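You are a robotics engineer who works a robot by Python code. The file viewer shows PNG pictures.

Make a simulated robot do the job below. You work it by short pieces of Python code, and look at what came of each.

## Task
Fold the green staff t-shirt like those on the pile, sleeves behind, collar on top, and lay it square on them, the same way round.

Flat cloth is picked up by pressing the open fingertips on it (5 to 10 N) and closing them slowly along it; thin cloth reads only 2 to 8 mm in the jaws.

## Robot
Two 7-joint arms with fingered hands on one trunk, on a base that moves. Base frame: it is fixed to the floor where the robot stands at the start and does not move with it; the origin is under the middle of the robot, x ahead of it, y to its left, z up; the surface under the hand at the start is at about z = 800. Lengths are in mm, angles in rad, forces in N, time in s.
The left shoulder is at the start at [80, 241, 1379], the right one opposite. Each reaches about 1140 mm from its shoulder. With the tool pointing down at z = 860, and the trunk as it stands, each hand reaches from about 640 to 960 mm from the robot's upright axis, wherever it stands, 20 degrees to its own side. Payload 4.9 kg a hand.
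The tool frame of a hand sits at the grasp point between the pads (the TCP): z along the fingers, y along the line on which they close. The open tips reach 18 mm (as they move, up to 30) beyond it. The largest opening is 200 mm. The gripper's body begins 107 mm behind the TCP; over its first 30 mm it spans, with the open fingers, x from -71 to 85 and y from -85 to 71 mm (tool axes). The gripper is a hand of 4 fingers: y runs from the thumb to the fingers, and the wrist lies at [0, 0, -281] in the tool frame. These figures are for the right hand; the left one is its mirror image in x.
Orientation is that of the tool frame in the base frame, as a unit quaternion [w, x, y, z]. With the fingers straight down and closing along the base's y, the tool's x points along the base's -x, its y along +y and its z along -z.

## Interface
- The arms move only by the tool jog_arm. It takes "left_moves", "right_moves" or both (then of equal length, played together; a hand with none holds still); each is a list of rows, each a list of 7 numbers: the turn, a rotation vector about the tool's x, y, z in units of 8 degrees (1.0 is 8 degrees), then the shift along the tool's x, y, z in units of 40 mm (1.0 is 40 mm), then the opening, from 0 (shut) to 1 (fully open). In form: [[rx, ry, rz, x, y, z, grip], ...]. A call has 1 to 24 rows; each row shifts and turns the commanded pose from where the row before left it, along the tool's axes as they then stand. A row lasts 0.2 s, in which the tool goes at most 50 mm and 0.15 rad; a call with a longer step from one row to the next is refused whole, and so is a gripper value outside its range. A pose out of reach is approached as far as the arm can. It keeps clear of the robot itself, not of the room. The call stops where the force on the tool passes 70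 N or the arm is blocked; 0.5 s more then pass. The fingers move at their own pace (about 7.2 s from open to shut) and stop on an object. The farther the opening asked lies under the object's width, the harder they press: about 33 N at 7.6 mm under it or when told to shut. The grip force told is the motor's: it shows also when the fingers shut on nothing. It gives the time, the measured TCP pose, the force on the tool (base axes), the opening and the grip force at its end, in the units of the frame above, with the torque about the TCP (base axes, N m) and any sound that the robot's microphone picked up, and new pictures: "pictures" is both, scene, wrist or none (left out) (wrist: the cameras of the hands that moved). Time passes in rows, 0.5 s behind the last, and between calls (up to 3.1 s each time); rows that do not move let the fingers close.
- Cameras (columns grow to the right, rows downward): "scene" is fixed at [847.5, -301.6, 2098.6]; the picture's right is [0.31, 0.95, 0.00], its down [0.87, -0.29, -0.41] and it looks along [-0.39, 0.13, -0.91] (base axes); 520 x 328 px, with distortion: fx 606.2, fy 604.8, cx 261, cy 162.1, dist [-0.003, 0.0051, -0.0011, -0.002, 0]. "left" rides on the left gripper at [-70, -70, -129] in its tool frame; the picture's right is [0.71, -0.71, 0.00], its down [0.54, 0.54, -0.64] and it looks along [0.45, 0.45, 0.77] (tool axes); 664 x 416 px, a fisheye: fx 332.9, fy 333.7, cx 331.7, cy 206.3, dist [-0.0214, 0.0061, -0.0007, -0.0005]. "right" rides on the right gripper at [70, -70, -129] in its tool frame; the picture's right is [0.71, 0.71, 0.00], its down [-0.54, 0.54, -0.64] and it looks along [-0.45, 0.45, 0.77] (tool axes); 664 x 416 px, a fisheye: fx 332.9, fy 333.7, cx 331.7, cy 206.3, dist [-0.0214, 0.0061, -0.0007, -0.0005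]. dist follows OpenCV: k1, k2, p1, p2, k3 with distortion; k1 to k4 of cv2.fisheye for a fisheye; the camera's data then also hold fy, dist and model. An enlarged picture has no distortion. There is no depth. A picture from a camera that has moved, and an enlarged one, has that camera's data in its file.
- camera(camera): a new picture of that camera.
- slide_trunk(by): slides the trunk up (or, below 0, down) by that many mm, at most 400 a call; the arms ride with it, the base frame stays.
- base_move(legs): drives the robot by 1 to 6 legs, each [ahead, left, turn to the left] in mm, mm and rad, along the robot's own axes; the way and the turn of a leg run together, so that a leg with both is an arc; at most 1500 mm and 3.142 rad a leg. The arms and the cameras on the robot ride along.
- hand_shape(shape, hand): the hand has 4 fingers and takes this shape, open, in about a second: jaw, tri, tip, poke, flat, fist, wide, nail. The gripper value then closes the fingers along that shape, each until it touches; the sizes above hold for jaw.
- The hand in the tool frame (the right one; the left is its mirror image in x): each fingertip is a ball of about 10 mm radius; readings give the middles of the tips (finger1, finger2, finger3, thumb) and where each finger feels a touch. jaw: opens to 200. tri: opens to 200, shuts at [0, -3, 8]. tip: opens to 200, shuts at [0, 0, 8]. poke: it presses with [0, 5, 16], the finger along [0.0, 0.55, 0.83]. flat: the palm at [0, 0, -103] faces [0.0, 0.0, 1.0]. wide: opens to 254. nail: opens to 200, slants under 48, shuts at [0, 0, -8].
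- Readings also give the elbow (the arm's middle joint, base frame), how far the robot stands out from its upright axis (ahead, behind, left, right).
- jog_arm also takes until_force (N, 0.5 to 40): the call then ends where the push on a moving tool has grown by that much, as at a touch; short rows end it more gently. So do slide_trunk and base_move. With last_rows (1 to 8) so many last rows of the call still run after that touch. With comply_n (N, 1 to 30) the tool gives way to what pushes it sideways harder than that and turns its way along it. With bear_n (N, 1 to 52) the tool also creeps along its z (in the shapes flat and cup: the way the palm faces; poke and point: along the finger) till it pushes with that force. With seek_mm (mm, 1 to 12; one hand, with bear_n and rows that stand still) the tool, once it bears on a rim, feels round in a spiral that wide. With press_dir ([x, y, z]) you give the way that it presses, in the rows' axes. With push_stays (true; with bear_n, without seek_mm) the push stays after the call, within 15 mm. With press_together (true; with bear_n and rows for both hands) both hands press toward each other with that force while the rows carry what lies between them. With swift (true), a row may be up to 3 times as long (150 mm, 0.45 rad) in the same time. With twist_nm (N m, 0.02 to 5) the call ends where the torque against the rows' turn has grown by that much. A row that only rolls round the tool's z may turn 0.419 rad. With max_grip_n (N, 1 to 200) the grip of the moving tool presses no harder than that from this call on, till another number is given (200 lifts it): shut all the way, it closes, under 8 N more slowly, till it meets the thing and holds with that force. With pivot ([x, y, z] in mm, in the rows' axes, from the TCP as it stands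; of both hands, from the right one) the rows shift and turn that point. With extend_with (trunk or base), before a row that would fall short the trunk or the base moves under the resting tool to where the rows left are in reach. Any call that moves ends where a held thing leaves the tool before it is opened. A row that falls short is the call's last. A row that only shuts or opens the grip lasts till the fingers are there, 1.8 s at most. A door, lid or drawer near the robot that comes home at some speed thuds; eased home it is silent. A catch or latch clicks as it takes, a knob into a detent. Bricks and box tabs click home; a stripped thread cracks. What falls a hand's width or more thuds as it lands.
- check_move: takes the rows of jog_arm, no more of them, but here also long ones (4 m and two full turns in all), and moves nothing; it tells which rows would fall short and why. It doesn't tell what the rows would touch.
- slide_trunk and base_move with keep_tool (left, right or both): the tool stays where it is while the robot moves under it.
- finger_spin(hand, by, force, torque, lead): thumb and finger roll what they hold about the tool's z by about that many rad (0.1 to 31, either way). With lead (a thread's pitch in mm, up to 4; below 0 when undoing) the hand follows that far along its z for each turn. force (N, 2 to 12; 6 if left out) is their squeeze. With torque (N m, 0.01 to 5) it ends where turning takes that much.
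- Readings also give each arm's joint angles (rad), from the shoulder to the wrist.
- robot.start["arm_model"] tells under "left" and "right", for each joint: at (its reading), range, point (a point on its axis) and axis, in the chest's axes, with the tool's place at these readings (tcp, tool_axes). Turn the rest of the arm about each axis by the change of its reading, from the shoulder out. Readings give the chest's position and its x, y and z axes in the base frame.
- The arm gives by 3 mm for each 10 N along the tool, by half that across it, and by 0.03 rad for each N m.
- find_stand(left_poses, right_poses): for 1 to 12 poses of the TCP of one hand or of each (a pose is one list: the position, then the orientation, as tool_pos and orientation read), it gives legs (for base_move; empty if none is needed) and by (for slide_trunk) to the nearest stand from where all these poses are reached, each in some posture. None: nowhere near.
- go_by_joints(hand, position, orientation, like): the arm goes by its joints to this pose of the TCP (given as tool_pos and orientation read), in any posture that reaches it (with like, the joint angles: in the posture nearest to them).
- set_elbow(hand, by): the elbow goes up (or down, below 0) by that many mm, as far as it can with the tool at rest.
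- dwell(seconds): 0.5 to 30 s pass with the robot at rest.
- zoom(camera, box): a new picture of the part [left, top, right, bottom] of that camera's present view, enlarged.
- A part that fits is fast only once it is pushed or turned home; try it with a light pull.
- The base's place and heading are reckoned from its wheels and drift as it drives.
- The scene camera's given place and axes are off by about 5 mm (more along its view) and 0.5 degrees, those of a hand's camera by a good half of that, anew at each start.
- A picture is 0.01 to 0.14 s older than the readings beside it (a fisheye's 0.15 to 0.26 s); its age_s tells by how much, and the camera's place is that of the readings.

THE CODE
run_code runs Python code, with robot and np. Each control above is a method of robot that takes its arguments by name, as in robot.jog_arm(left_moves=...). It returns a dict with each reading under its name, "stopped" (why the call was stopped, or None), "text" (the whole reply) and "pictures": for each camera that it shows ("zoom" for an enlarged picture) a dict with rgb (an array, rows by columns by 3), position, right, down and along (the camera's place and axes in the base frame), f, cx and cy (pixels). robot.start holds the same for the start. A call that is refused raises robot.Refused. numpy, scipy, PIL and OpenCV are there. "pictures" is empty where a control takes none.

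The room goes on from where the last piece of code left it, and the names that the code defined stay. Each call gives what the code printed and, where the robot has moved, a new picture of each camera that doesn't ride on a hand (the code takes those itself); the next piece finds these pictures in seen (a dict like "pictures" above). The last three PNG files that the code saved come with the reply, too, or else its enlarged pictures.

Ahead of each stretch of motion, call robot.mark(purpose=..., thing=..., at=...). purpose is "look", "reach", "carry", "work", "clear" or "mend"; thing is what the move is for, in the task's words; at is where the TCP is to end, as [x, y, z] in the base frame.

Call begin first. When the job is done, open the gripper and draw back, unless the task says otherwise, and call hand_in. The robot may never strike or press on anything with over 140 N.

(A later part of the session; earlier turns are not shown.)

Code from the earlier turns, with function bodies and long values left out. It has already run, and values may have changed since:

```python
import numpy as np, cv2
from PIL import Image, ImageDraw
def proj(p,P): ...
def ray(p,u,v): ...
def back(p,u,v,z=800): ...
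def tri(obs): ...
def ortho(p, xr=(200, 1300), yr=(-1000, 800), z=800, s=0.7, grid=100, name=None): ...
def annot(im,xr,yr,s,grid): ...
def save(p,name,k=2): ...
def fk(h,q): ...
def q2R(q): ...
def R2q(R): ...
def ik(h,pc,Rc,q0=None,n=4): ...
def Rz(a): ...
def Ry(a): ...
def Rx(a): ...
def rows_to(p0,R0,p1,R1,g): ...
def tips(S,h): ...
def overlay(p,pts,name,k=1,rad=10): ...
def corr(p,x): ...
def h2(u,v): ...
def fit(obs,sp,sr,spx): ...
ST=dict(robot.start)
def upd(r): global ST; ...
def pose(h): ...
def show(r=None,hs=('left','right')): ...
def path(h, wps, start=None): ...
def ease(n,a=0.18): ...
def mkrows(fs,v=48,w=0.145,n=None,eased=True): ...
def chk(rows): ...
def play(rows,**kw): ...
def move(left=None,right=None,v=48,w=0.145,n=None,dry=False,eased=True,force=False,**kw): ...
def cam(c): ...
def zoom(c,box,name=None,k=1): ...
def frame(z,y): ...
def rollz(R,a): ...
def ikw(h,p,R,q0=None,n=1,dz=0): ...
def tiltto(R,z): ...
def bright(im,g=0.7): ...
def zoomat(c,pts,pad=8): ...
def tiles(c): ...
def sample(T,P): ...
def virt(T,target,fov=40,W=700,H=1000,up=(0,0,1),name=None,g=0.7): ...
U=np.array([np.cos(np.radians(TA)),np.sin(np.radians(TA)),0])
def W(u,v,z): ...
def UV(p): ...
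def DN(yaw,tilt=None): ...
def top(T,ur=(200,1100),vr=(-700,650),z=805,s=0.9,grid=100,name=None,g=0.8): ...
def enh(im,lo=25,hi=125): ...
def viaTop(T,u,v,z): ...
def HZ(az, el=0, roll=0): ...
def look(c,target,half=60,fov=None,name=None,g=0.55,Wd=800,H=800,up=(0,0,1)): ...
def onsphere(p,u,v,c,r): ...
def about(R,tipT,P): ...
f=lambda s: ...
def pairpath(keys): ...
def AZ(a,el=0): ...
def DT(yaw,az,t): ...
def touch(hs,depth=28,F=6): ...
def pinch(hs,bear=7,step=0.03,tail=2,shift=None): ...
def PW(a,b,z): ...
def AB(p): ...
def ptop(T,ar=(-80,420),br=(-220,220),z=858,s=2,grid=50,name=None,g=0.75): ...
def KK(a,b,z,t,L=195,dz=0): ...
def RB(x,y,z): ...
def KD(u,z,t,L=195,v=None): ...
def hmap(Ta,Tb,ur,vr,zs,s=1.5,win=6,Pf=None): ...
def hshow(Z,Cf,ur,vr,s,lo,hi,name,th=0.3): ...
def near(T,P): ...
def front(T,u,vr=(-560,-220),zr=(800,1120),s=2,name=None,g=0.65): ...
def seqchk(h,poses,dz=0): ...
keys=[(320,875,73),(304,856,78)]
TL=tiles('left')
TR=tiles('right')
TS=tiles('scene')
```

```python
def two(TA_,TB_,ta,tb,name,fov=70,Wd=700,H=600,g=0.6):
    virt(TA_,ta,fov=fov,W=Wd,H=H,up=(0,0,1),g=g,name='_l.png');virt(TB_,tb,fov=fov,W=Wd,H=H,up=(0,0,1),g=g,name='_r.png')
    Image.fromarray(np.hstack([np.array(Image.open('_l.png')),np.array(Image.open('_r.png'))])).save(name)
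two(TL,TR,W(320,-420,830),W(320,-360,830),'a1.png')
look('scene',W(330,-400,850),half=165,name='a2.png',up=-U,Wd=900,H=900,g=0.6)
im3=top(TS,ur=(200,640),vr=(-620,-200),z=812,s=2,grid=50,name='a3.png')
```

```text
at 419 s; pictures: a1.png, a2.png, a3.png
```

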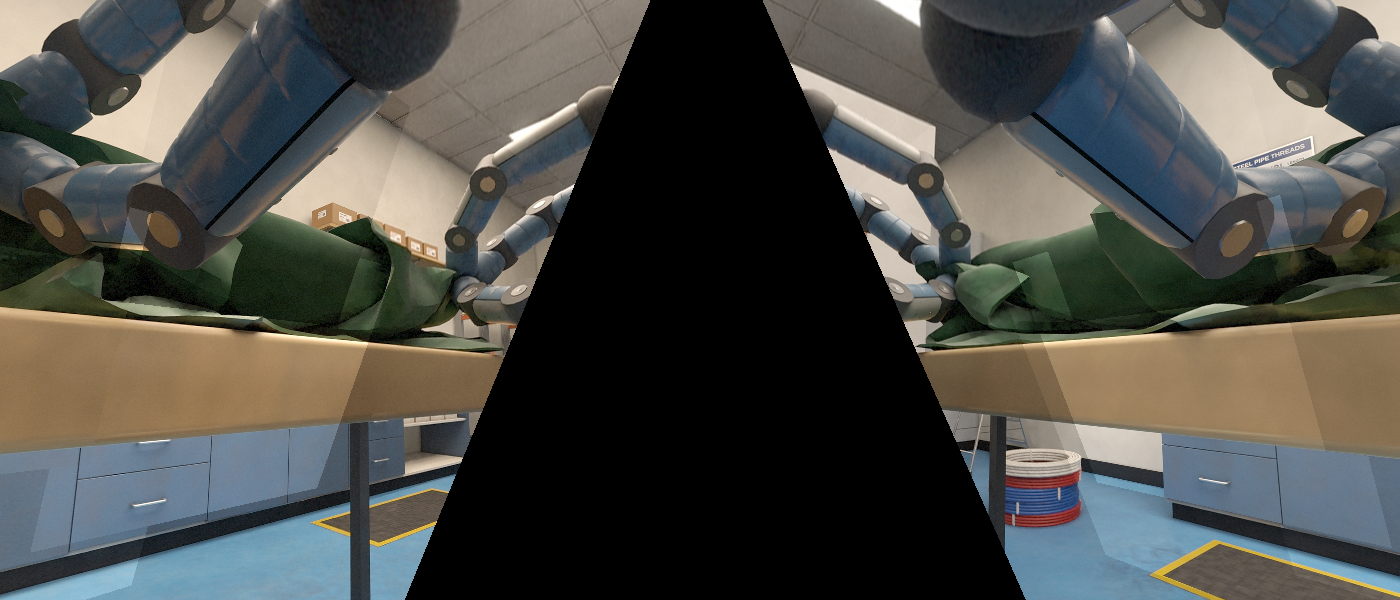

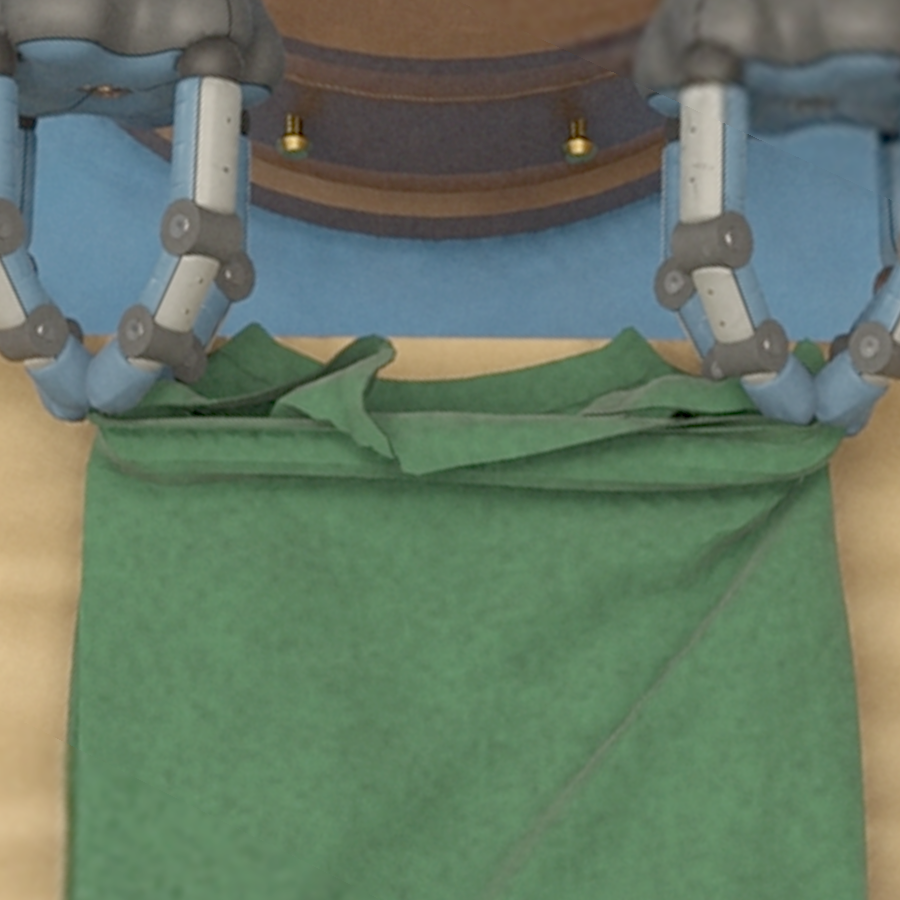

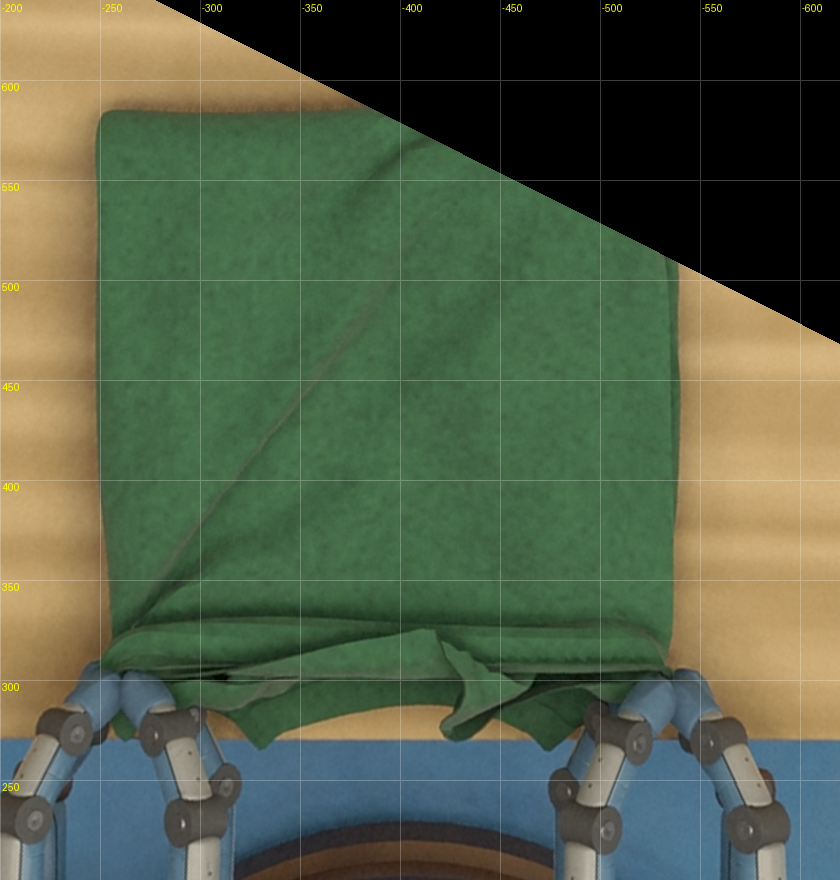

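```python
robot.mark(purpose='mend',thing='green t-shirt: re-lay the half fold farther out',at=[float(x) for x in W(350,-392,856)])
keys=[(345,925,70),(440,1035,60),(550,1085,52),(635,1068,50)]
r=move(left=[(W(u,-261,z),DT(-135,0,t),0) for u,z,t in keys],right=[(W(u,-523,z),DT(-45,0,t),0) for u,z,t in keys],v=34,w=0.1);show()
TL=tiles('left');TR=tiles('right');TS=tiles('scene')
two(TL,TR,W(620,-420,920),W(620,-360,920),'a1.png',fov=80,Wd=700,H=700)
im3=top(TS,ur=(200,640),vr=(-620,-200),z=806,s=2,grid=50,name='a3.png')
Image.fromarray(np.hstack([top(TL,ur=(450,750),vr=(-570,-210),z=806,s=2,grid=50),top(TR,ur=(450,750),vr=(-570,-210),z=806,s=2,grid=50)]) ).save('a2.png')
```

```text
t 423.1 stopped None base [-358.1, -454.9, 0.15] chest z 1299.5
left [ 664.8 -166.1 1070.6] z [ 0.76  0.11 -0.64] y [ 0.55 -0.63  0.55] F [0.3, -1.1, -2.5] open 25.9 gf 32.9 q [ 0.42  1.47 -1.52  1.18  0.77 -0.97  0.18]
right [ 703.2 -427.  1069.4] z [ 0.76  0.11 -0.64] y [0.35 0.76 0.55] F [0.5, -3.8, 1.3] open 23.3 gf 33.1 q [ 0.43  1.48 -1.53  1.19  0.76 -0.98  0.21]
at 424 s; pictures: scene, a1.png, a3.png, a2.png
```

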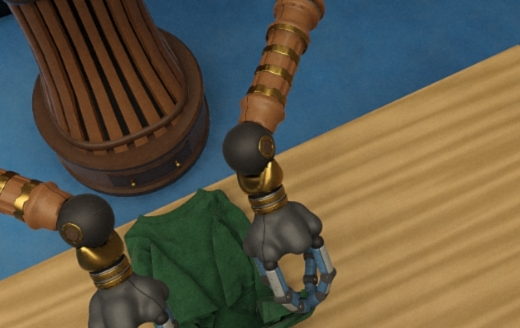

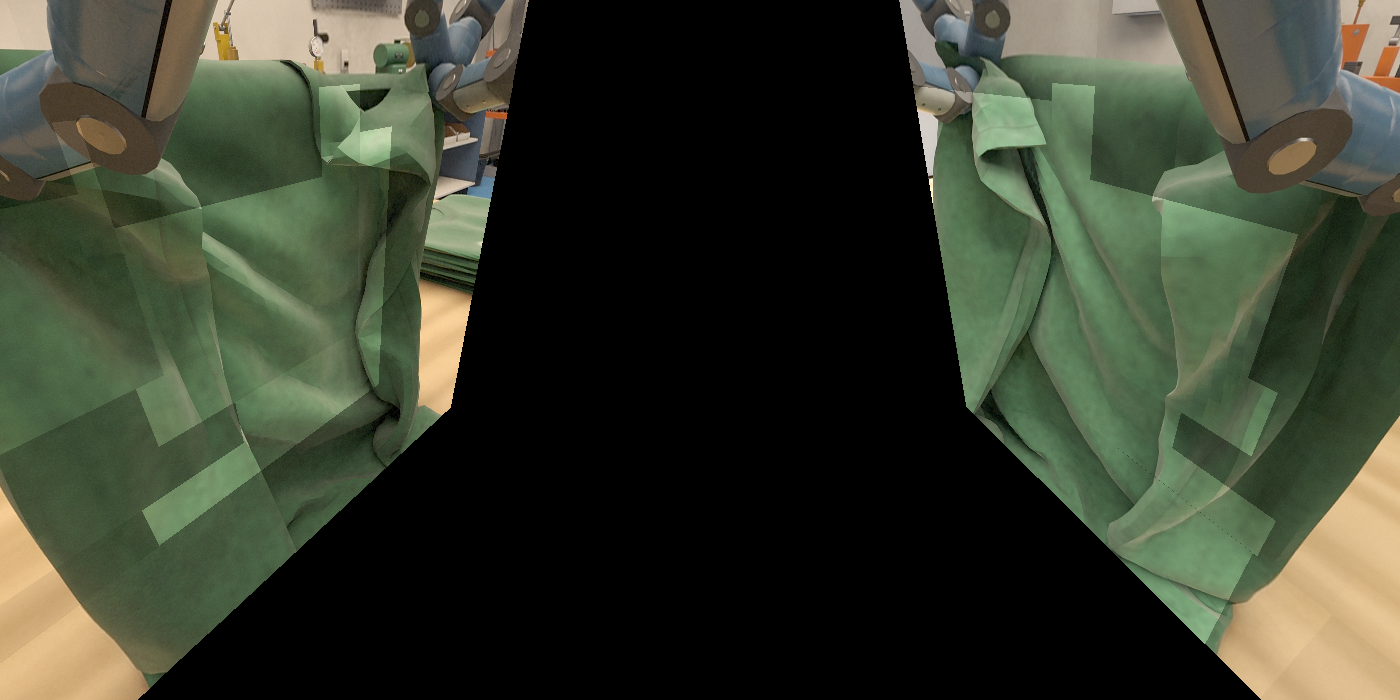

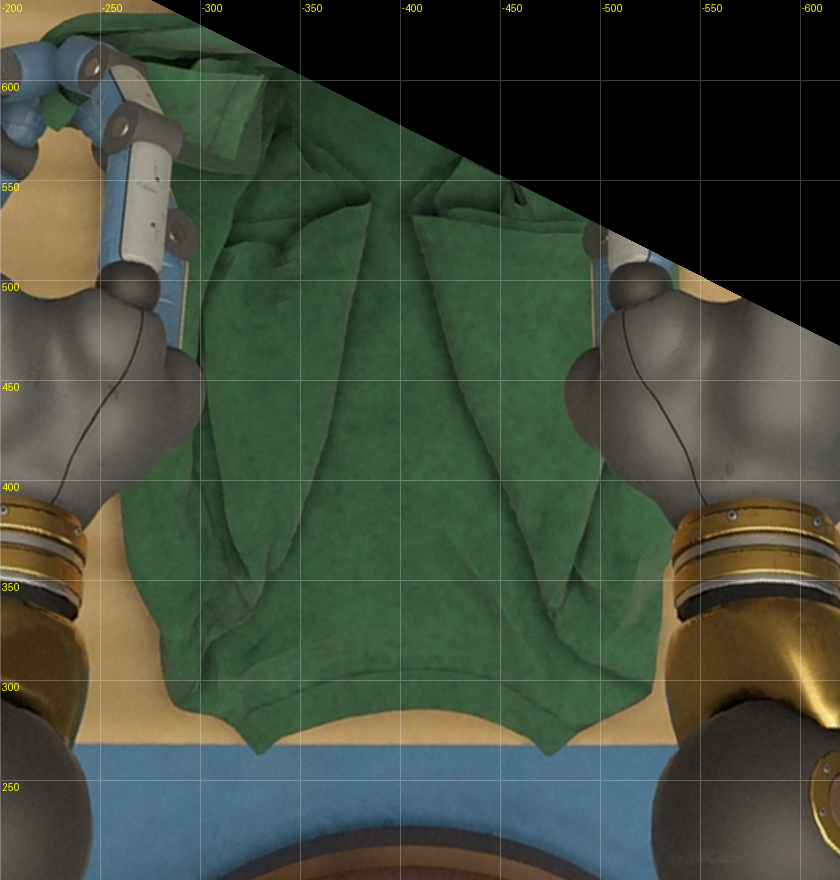

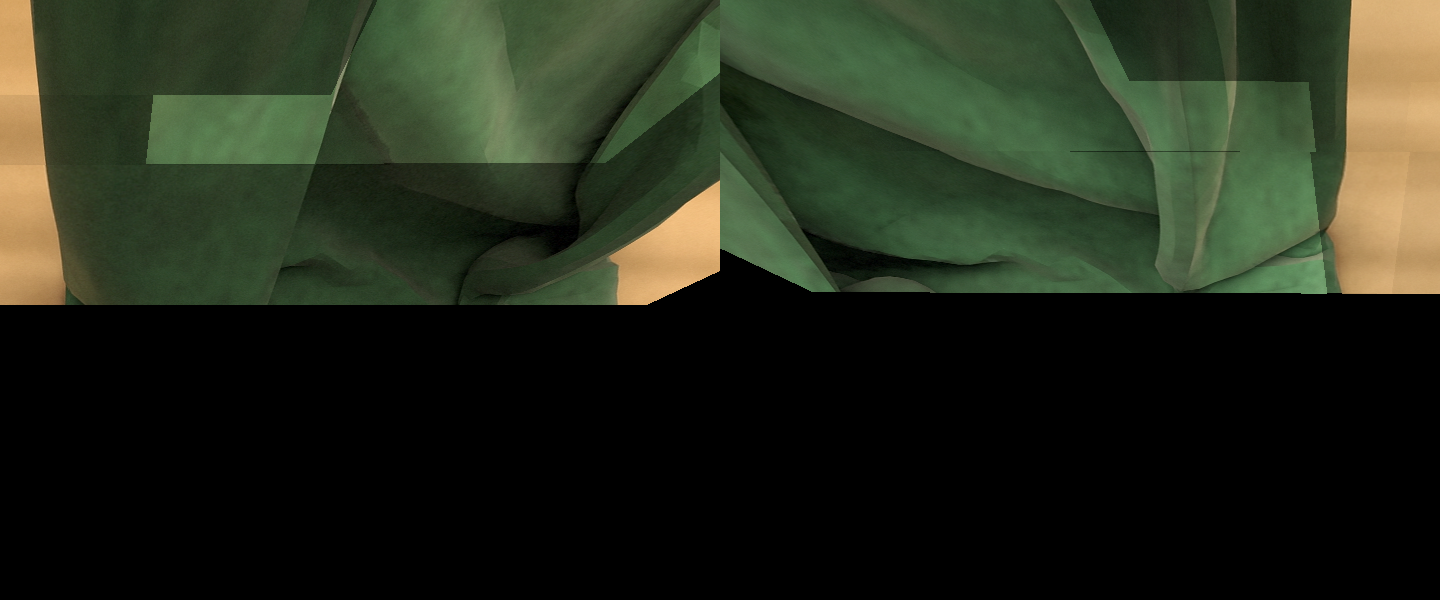

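```python
robot.mark(purpose='work',thing='green t-shirt: fold the hem up to the shoulders',at=[float(x) for x in W(348,-396,850)])
keys=[(580,1072,50),(515,1045,52),(460,985,55),(408,916,58),(365,862,60)]
r=move(left=[(W(u,-268,z),DT(-135,0,t),0) for u,z,t in keys],right=[(W(u,-526,z),DT(-45,0,t),0) for u,z,t in keys],v=28,w=0.1);show()
TL=tiles('left');TR=tiles('right');TS=tiles('scene')
two(TL,TR,W(380,-420,840),W(380,-360,840),'a1.png')
look('scene',W(370,-400,850),half=165,name='a2.png',up=-U,Wd=900,H=900,g=0.6)
im3=top(TS,ur=(200,640),vr=(-620,-200),z=812,s=2,grid=50,name='a3.png')
```

```text
t 427.7 stopped None base [-358.1, -454.9, 0.15] chest z 1299.4
left [ 398.1 -213.1  861.5] z [ 0.86  0.12 -0.5 ] y [ 0.45 -0.65  0.61] F [-0.1, -0.6, -2.1] open 25.9 gf 33.4 q [ 0.82  1.09 -1.93  1.94 -0.07 -1.22  0.72]
right [ 436.5 -469.5  862.6] z [ 0.86  0.12 -0.5 ] y [0.25 0.75 0.61] F [3.2, -2.2, 0.6] open 23.3 gf 33.2 q [ 0.83  1.11 -1.95  1.94 -0.06 -1.23  0.75]
at 428 s; pictures: scene, a1.png, a2.png, a3.png
```

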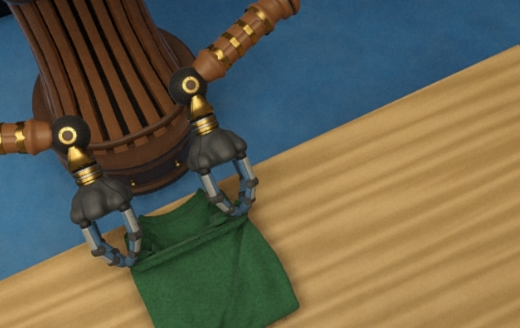

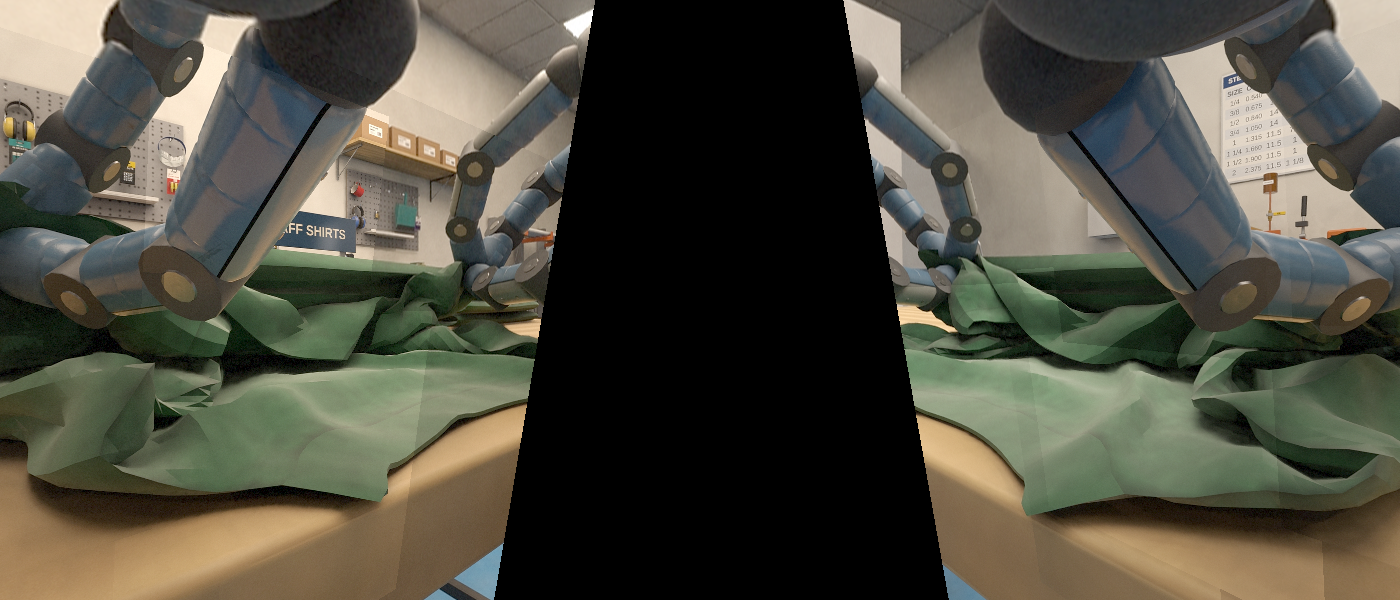

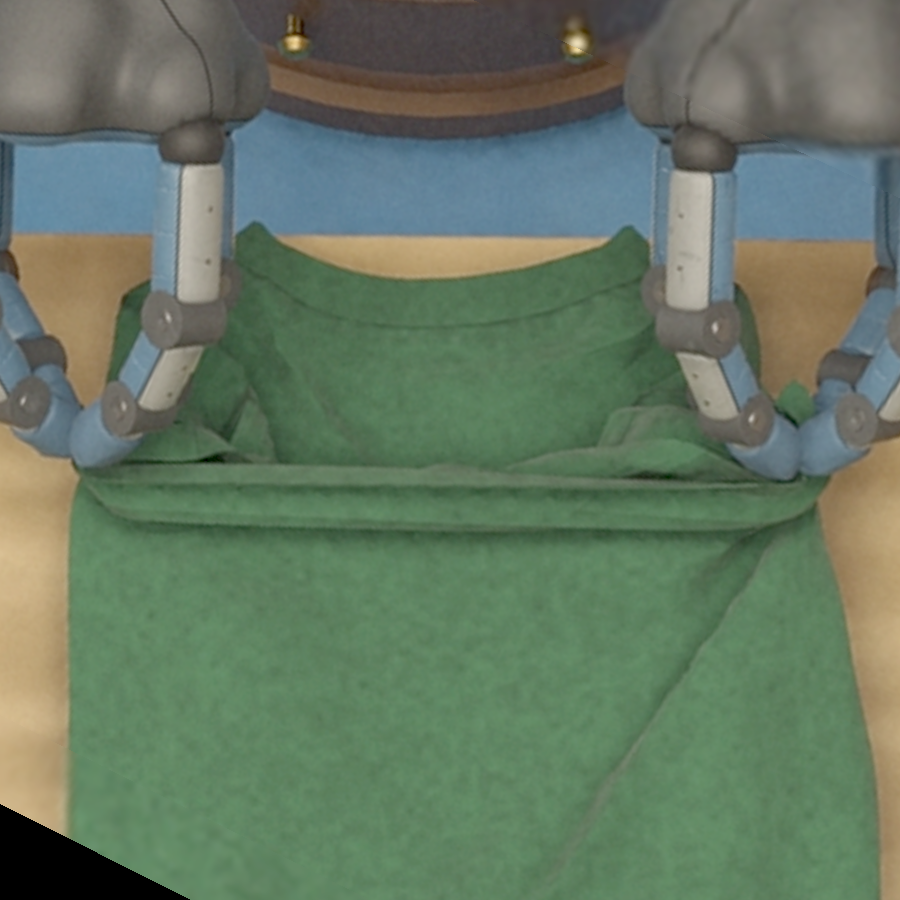

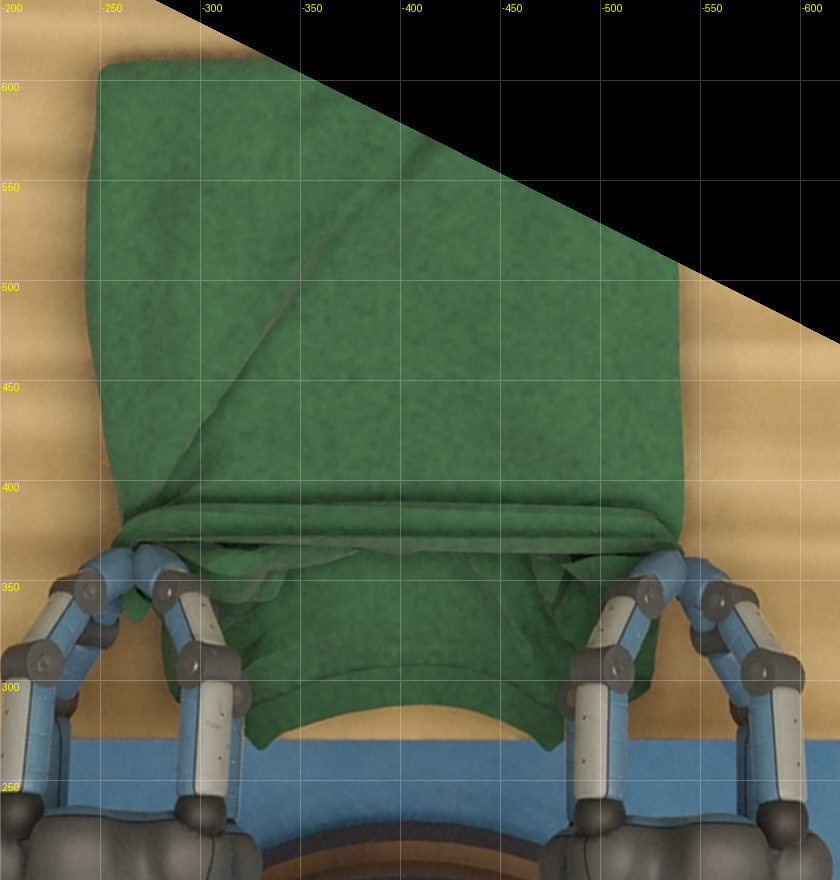

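```python
r=move(left=[(W(333,-268,848),DT(-135,0,58),0)],right=[(W(333,-526,848),DT(-45,0,58),0)],v=12)
robot.mark(purpose='clear',thing='hem of the green t-shirt',at=[float(x) for x in W(300,-396,890)])
r=play({h:[[0,0,0,0,0,0,0.24]] for h in('left','right')});show()
r=move(left=[(W(305,-262,862),DT(-135,0,52),0.24),(W(280,-262,905),DT(-135,0,35),0.24)],right=[(W(305,-532,862),DT(-45,0,52),0.24),(W(280,-532,905),DT(-45,0,35),0.24)],v=20,w=0.1);show()
TL=tiles('left');TR=tiles('right');TS=tiles('scene')
two(TL,TR,W(340,-400,815),W(340,-380,815),'a1.png')
look('scene',W(350,-400,820),half=175,name='a2.png',up=-U,Wd=900,H=900,g=0.6)
im3=top(TS,ur=(200,640),vr=(-620,-200),z=812,s=2,grid=50,name='a3.png')
```

```text
t 430.9 stopped None base [-358.1, -454.9, 0.15] chest z 1300.1
left [ 368.9 -217.3  848.2] z [ 0.84  0.12 -0.53] y [ 0.47 -0.65  0.6 ] F [-0.4, 0.7, -2.2] open 49.2 gf 0.1 q [ 0.85  1.08 -1.97  1.98 -0.08 -1.25  0.73]
right [ 405.6 -472.8  847.7] z [ 0.84  0.13 -0.53] y [0.26 0.76 0.6 ] F [0.2, -3.0, 0.4] open 48.1 gf 0.0 q [ 0.86  1.1  -1.99  2.   -0.07 -1.25  0.76]
t 432.9 stopped None base [-358.1, -454.9, 0.15] chest z 1299.6
left [ 314.7 -219.3  905.1] z [ 0.56  0.09 -0.82] y [ 0.68 -0.62  0.4 ] F [-1.0, -0.2, -1.7] open 48.8 gf 0.0 q [ 0.82  1.22 -1.75  2.11  0.59 -1.45  0.55]
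right [ 354.5 -485.6  904.9] z [ 0.56  0.08 -0.82] y [0.47 0.78 0.4 ] F [-1.4, -3.6, 1.8] open 48.1 gf 0.1 q [ 0.84  1.25 -1.77  2.12  0.6  -1.43  0.57]
at 433 s; pictures: scene, a1.png, a2.png, a3.png
```

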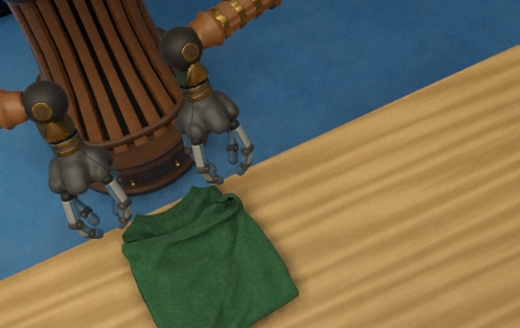

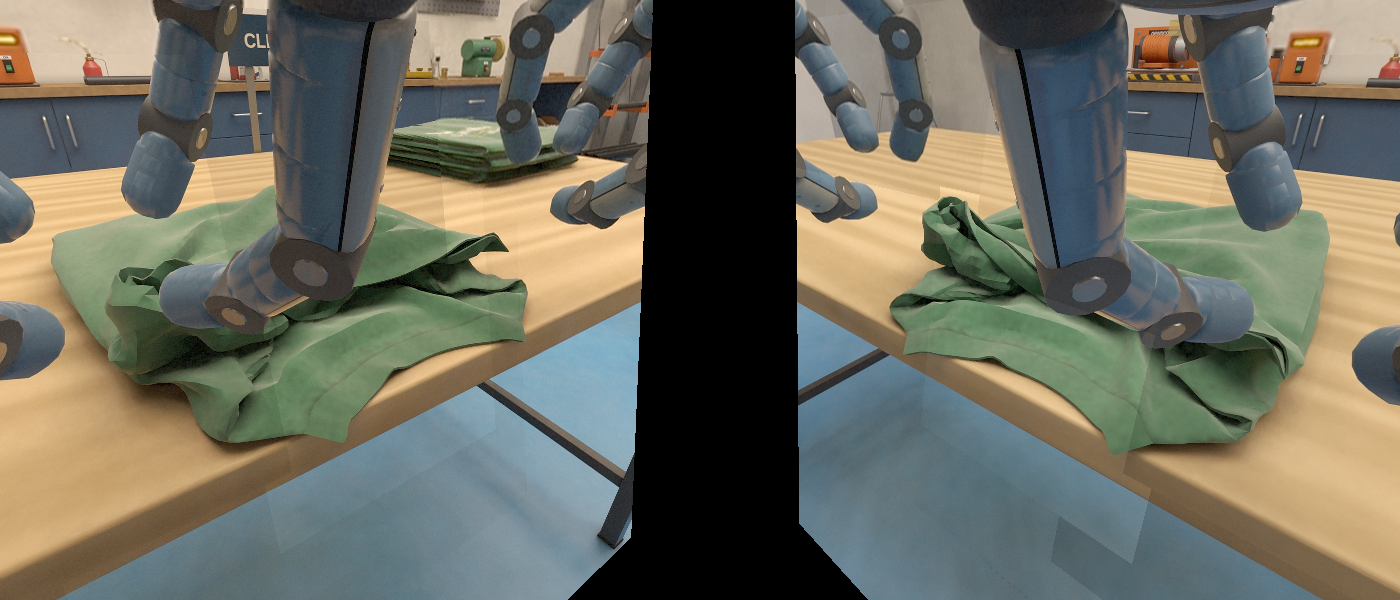

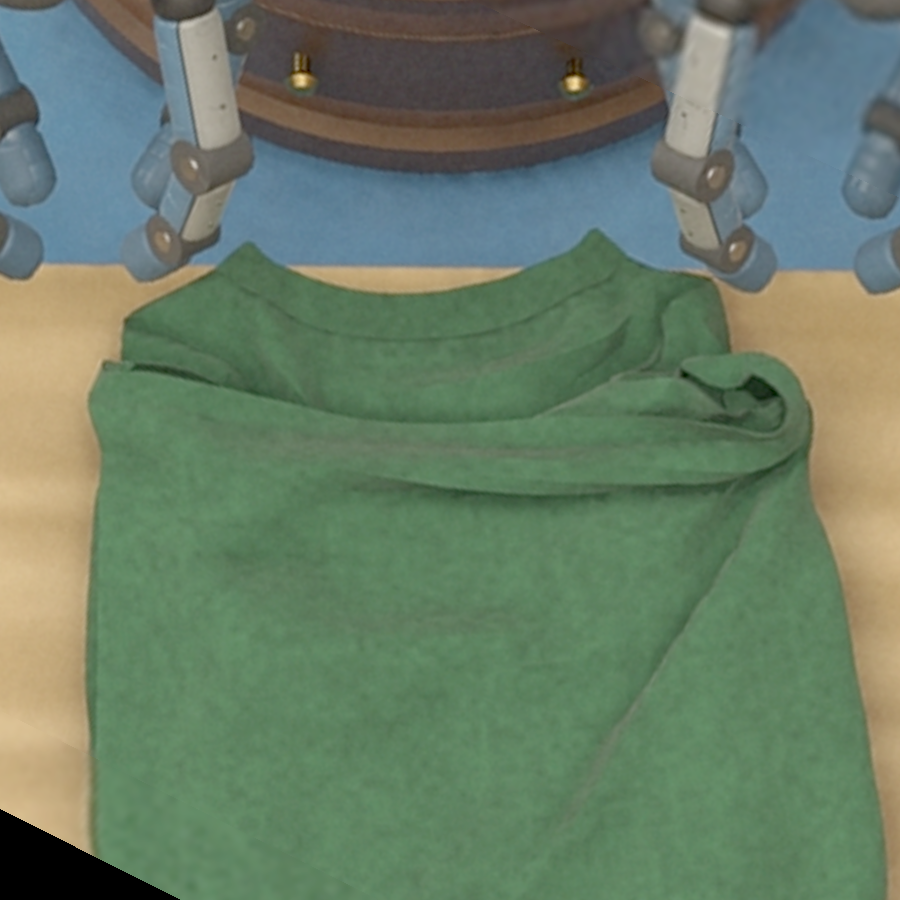

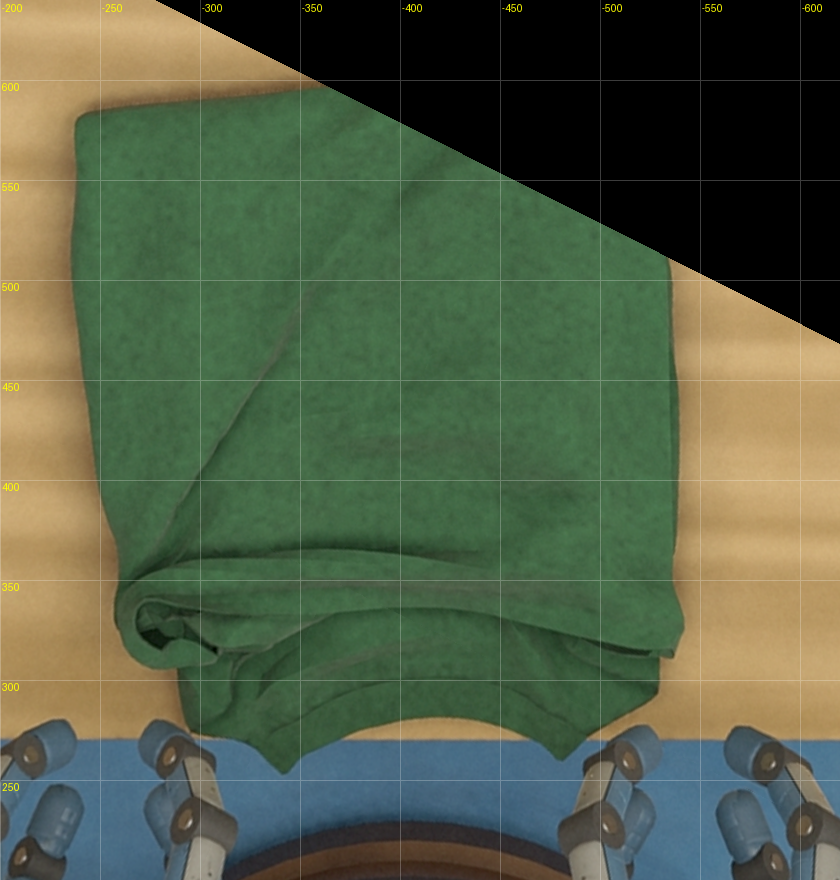

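```python
robot.mark(purpose='work',thing='folded green t-shirt: slide its open end over the table edge',at=[float(x) for x in W(315,-393,842)])
r=move(left=[(W(350,-285,905),DT(-135,0,30),0.24),(W(388,-295,868),DT(-135,0,30),0.24)],right=[(W(350,-502,905),DT(-45,0,30),0.24),(W(388,-492,868),DT(-45,0,30),0.24)],v=26)
r=touch(['left','right'],depth=36,F=6);show()
for h in('left','right'): print({k:v for k,v in ST.items() if k.startswith(h) and ('tip' in k or 'touch' in k)})
TL=tiles('left');TR=tiles('right');TS=tiles('scene')
two(TL,TR,W(360,-360,815),W(360,-420,815),'a1.png')
im3=top(TS,ur=(200,640),vr=(-620,-200),z=812,s=2,grid=50,name='a3.png')
```

```text
STOPPED stopped in row 10 (left hand): the force on the tool changed by as much as was asked; the commanded pose now lies on the row's line, as far along as the tool got
t 437.5 stopped stopped in row 10 (left hand): the force on the tool changed by as much as was asked; the commanded pose now lies on the row's line, as far along as the tool got base [-358.1, -454.9, 0.15] chest z 1299.2
left [ 426.4 -235.6  839.9] z [ 0.49  0.07 -0.87] y [ 0.71 -0.61  0.35] F [0.2, 0.5, 3.1] open 47.4 gf 0.0 q [ 0.61  1.19 -1.68  1.67  0.7  -1.28  0.39]
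right [ 453.6 -431.7  838.7] z [ 0.5   0.07 -0.86] y [0.51 0.78 0.36] F [-0.5, -1.2, 3.9] open 47.7 gf 0.1 q [ 0.62  1.2  -1.7   1.68  0.69 -1.27  0.43]
{'left_fingertips': [[-32.6, 0.0, 6.7], [-0.1, 33.9, 8.5], [34.0, -0.1, 8.3], [-0.4, -32.7, 8.2]]}
{'right_fingertips': [[33.2, 1.2, 8.1], [-0.1, 34.2, 8.0], [-34.2, 0.7, 7.4], [0.4, -32.8, 7.6]]}
at 438 s; pictures: scene, _r.png, a1.png, a3.png
```

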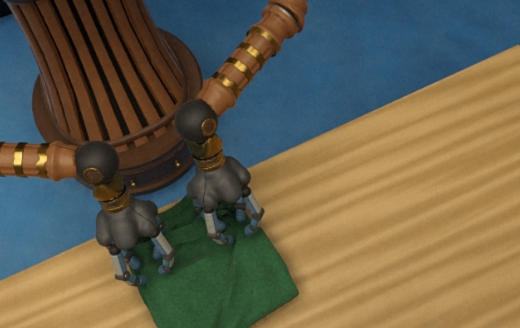

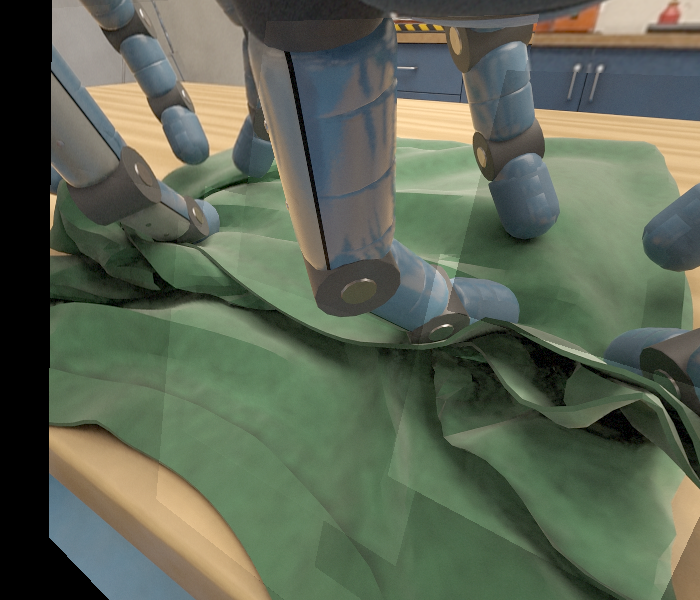

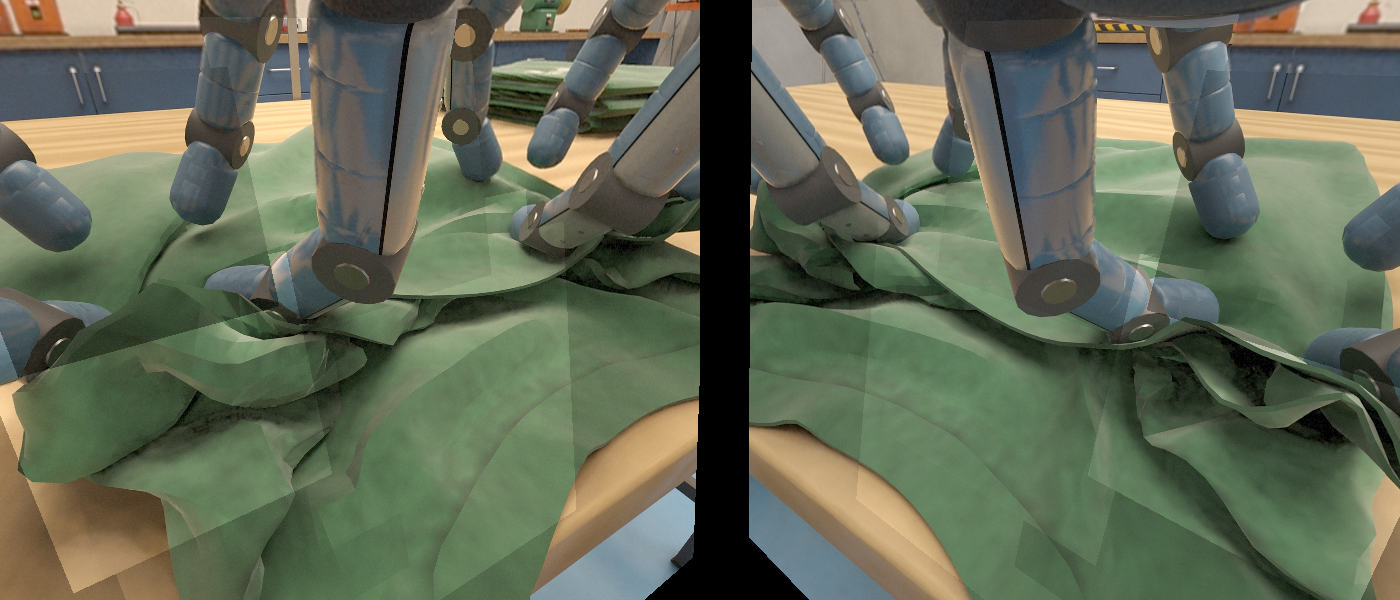

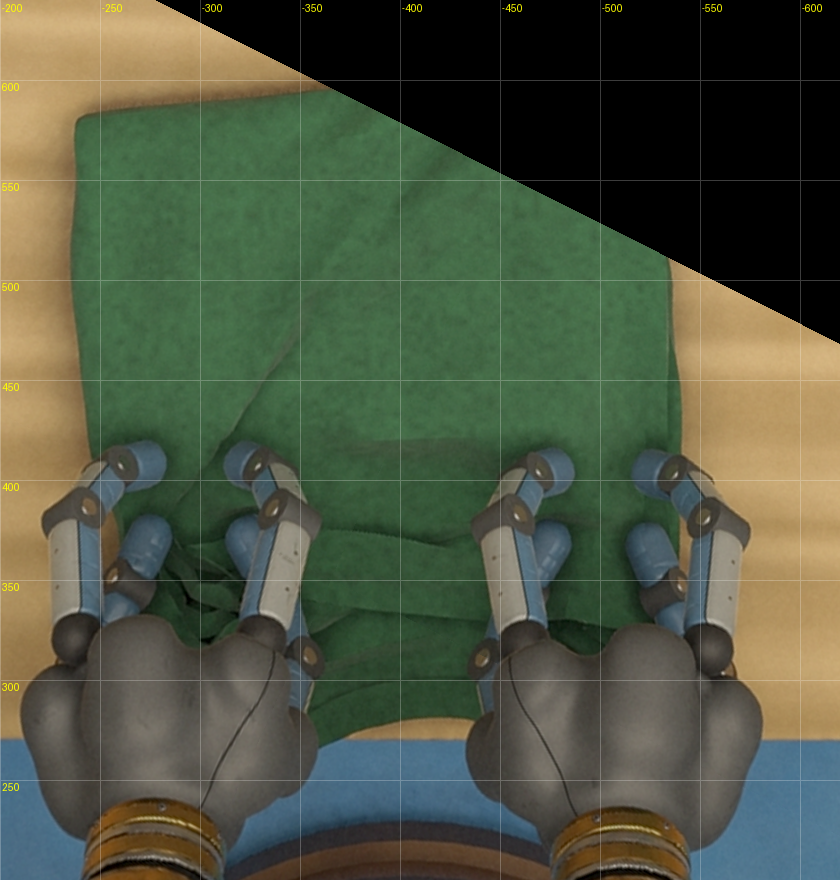

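```python
pl,Rl=pose('left');pr,Rr=pose('right')
r=move(left=[(W(363,-295,838),Rl,0.24)],right=[(W(355,-492,837),Rr,0.24)],v=12);show()
TL=tiles('left');TR=tiles('right');TS=tiles('scene')
Image.fromarray(np.hstack([top(TL,ur=(180,420),vr=(-560,-220),z=804,s=2,grid=50),top(TR,ur=(180,420),vr=(-560,-220),z=804,s=2,grid=50)]) ).save('a2.png')
two(TL,TR,W(330,-360,815),W(330,-420,815),'a1.png')
im3=top(TS,ur=(200,640),vr=(-620,-200),z=812,s=2,grid=50,name='a3.png')
```

```text
t 438.6 stopped None base [-358.1, -454.9, 0.15] chest z 1299.3
left [ 402.8 -239.7  838.8] z [ 0.5   0.07 -0.86] y [ 0.71 -0.61  0.36] F [1.1, 0.7, 4.3] open 47.4 gf 0.1 q [ 0.65  1.17 -1.7   1.75  0.66 -1.31  0.43]
right [ 423.6 -436.5  838.1] z [ 0.5   0.07 -0.86] y [0.51 0.78 0.36] F [0.6, -2.8, 3.1] open 48.8 gf 0.1 q [ 0.66  1.18 -1.72  1.78  0.65 -1.32  0.47]
at 439 s; pictures: scene, _r.png, a1.png, a3.png
```

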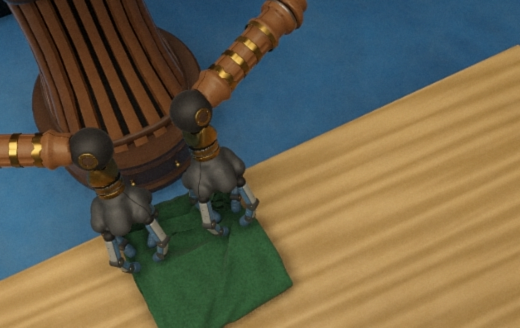

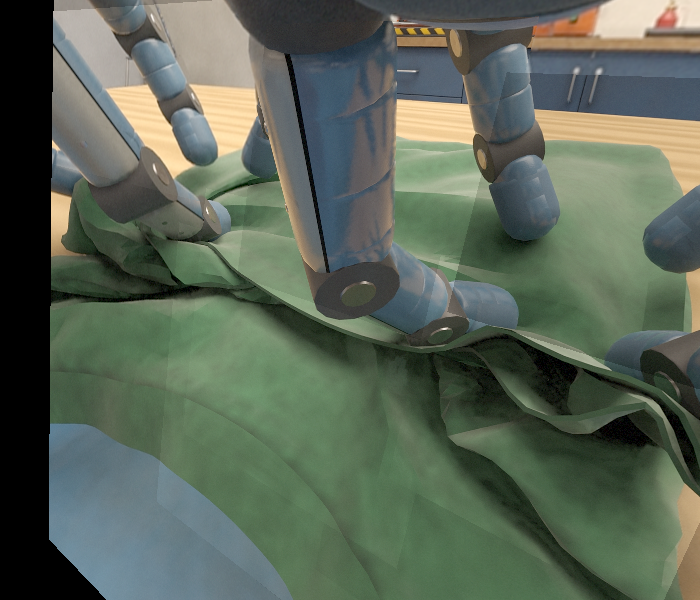

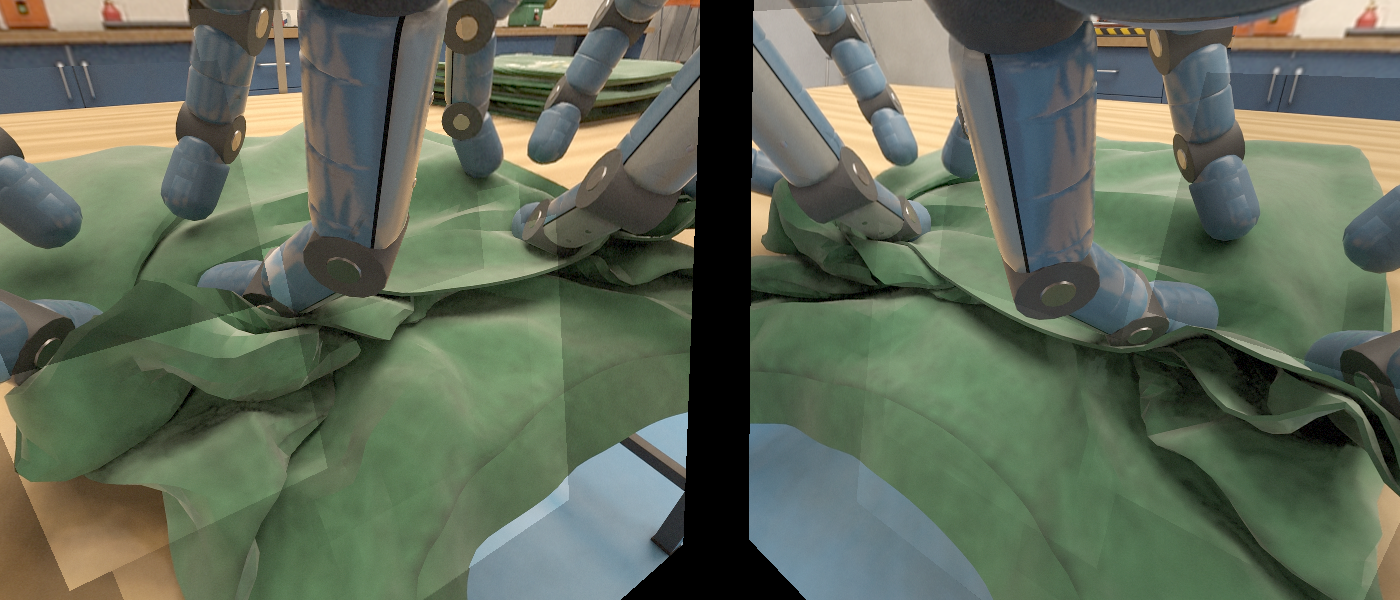

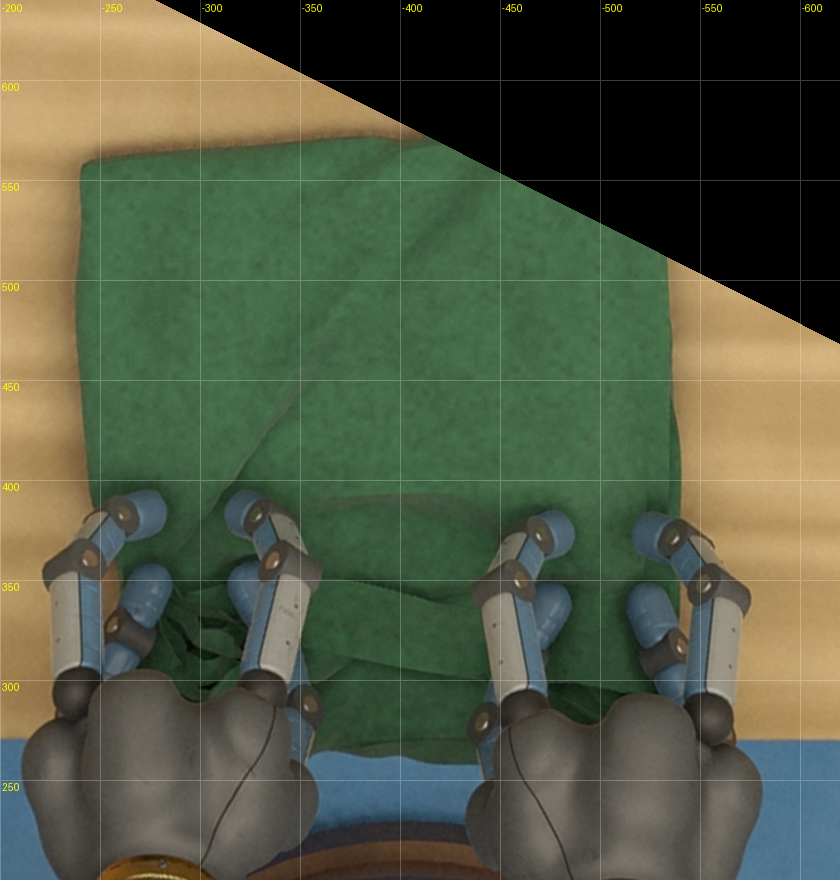

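```python
r=move(left=[(W(317,-295,838),Rl,0.24)],right=[(W(303,-492,837),Rr,0.24)],v=14)
robot.mark(purpose='reach',thing='open end of the folded green t-shirt',at=[float(x) for x in W(241,-393,803)])
keys=[(305,852,31,0.24),(262,858,40,0.24),(200,850,62,0.45),(165,815,85,0.6)]
r=move(left=[(W(u+(8 if i==0 else 0),v,z),DT(-135,0,t),g) for i,((u,z,t,g),v) in enumerate(zip(keys,(-295,-293,-287,-283)))],right=[(W(u-(5 if i==0 else 0),v,z),DT(-45,0,t),g) for i,((u,z,t,g),v) in enumerate(zip(keys,(-492,-494,-500,-504)))],v=22,w=0.1);show()
TL=tiles('left');TR=tiles('right');TS=tiles('scene')
two(TL,TR,W(240,-380,780),W(240,-400,780),'a1.png')
look('scene',W(260,-400,810),half=175,name='a2.png',up=-U,Wd=900,H=900,g=0.6)
im3=top(TS,ur=(150,600),vr=(-620,-200),z=812,s=2,grid=50,name='a3.png')
```

```text
STOPPED stopped in row 4 (right hand): the held thing left the tool; the commanded pose is now the measured one
t 442.0 stopped stopped in row 4 (right hand): the held thing left the tool; the commanded pose is now the measured one base [-358.1, -454.9, 0.15] chest z 1300.6
left [ 331.  -250.1  853.4] z [ 0.57  0.08 -0.82] y [ 0.67 -0.62  0.4 ] F [0.0, 1.2, -2.7] open 48.1 gf 0.0 q [ 0.75  1.15 -1.79  2.    0.5  -1.41  0.56]
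right [ 355.4 -445.6  854.2] z [ 0.56  0.08 -0.82] y [0.47 0.79 0.4 ] F [0.4, -2.4, -0.1] open 48.8 gf 0.0 q [ 0.75  1.17 -1.81  2.02  0.52 -1.41  0.6 ]
at 442 s; pictures: scene, a1.png, a2.png, a3.png
```

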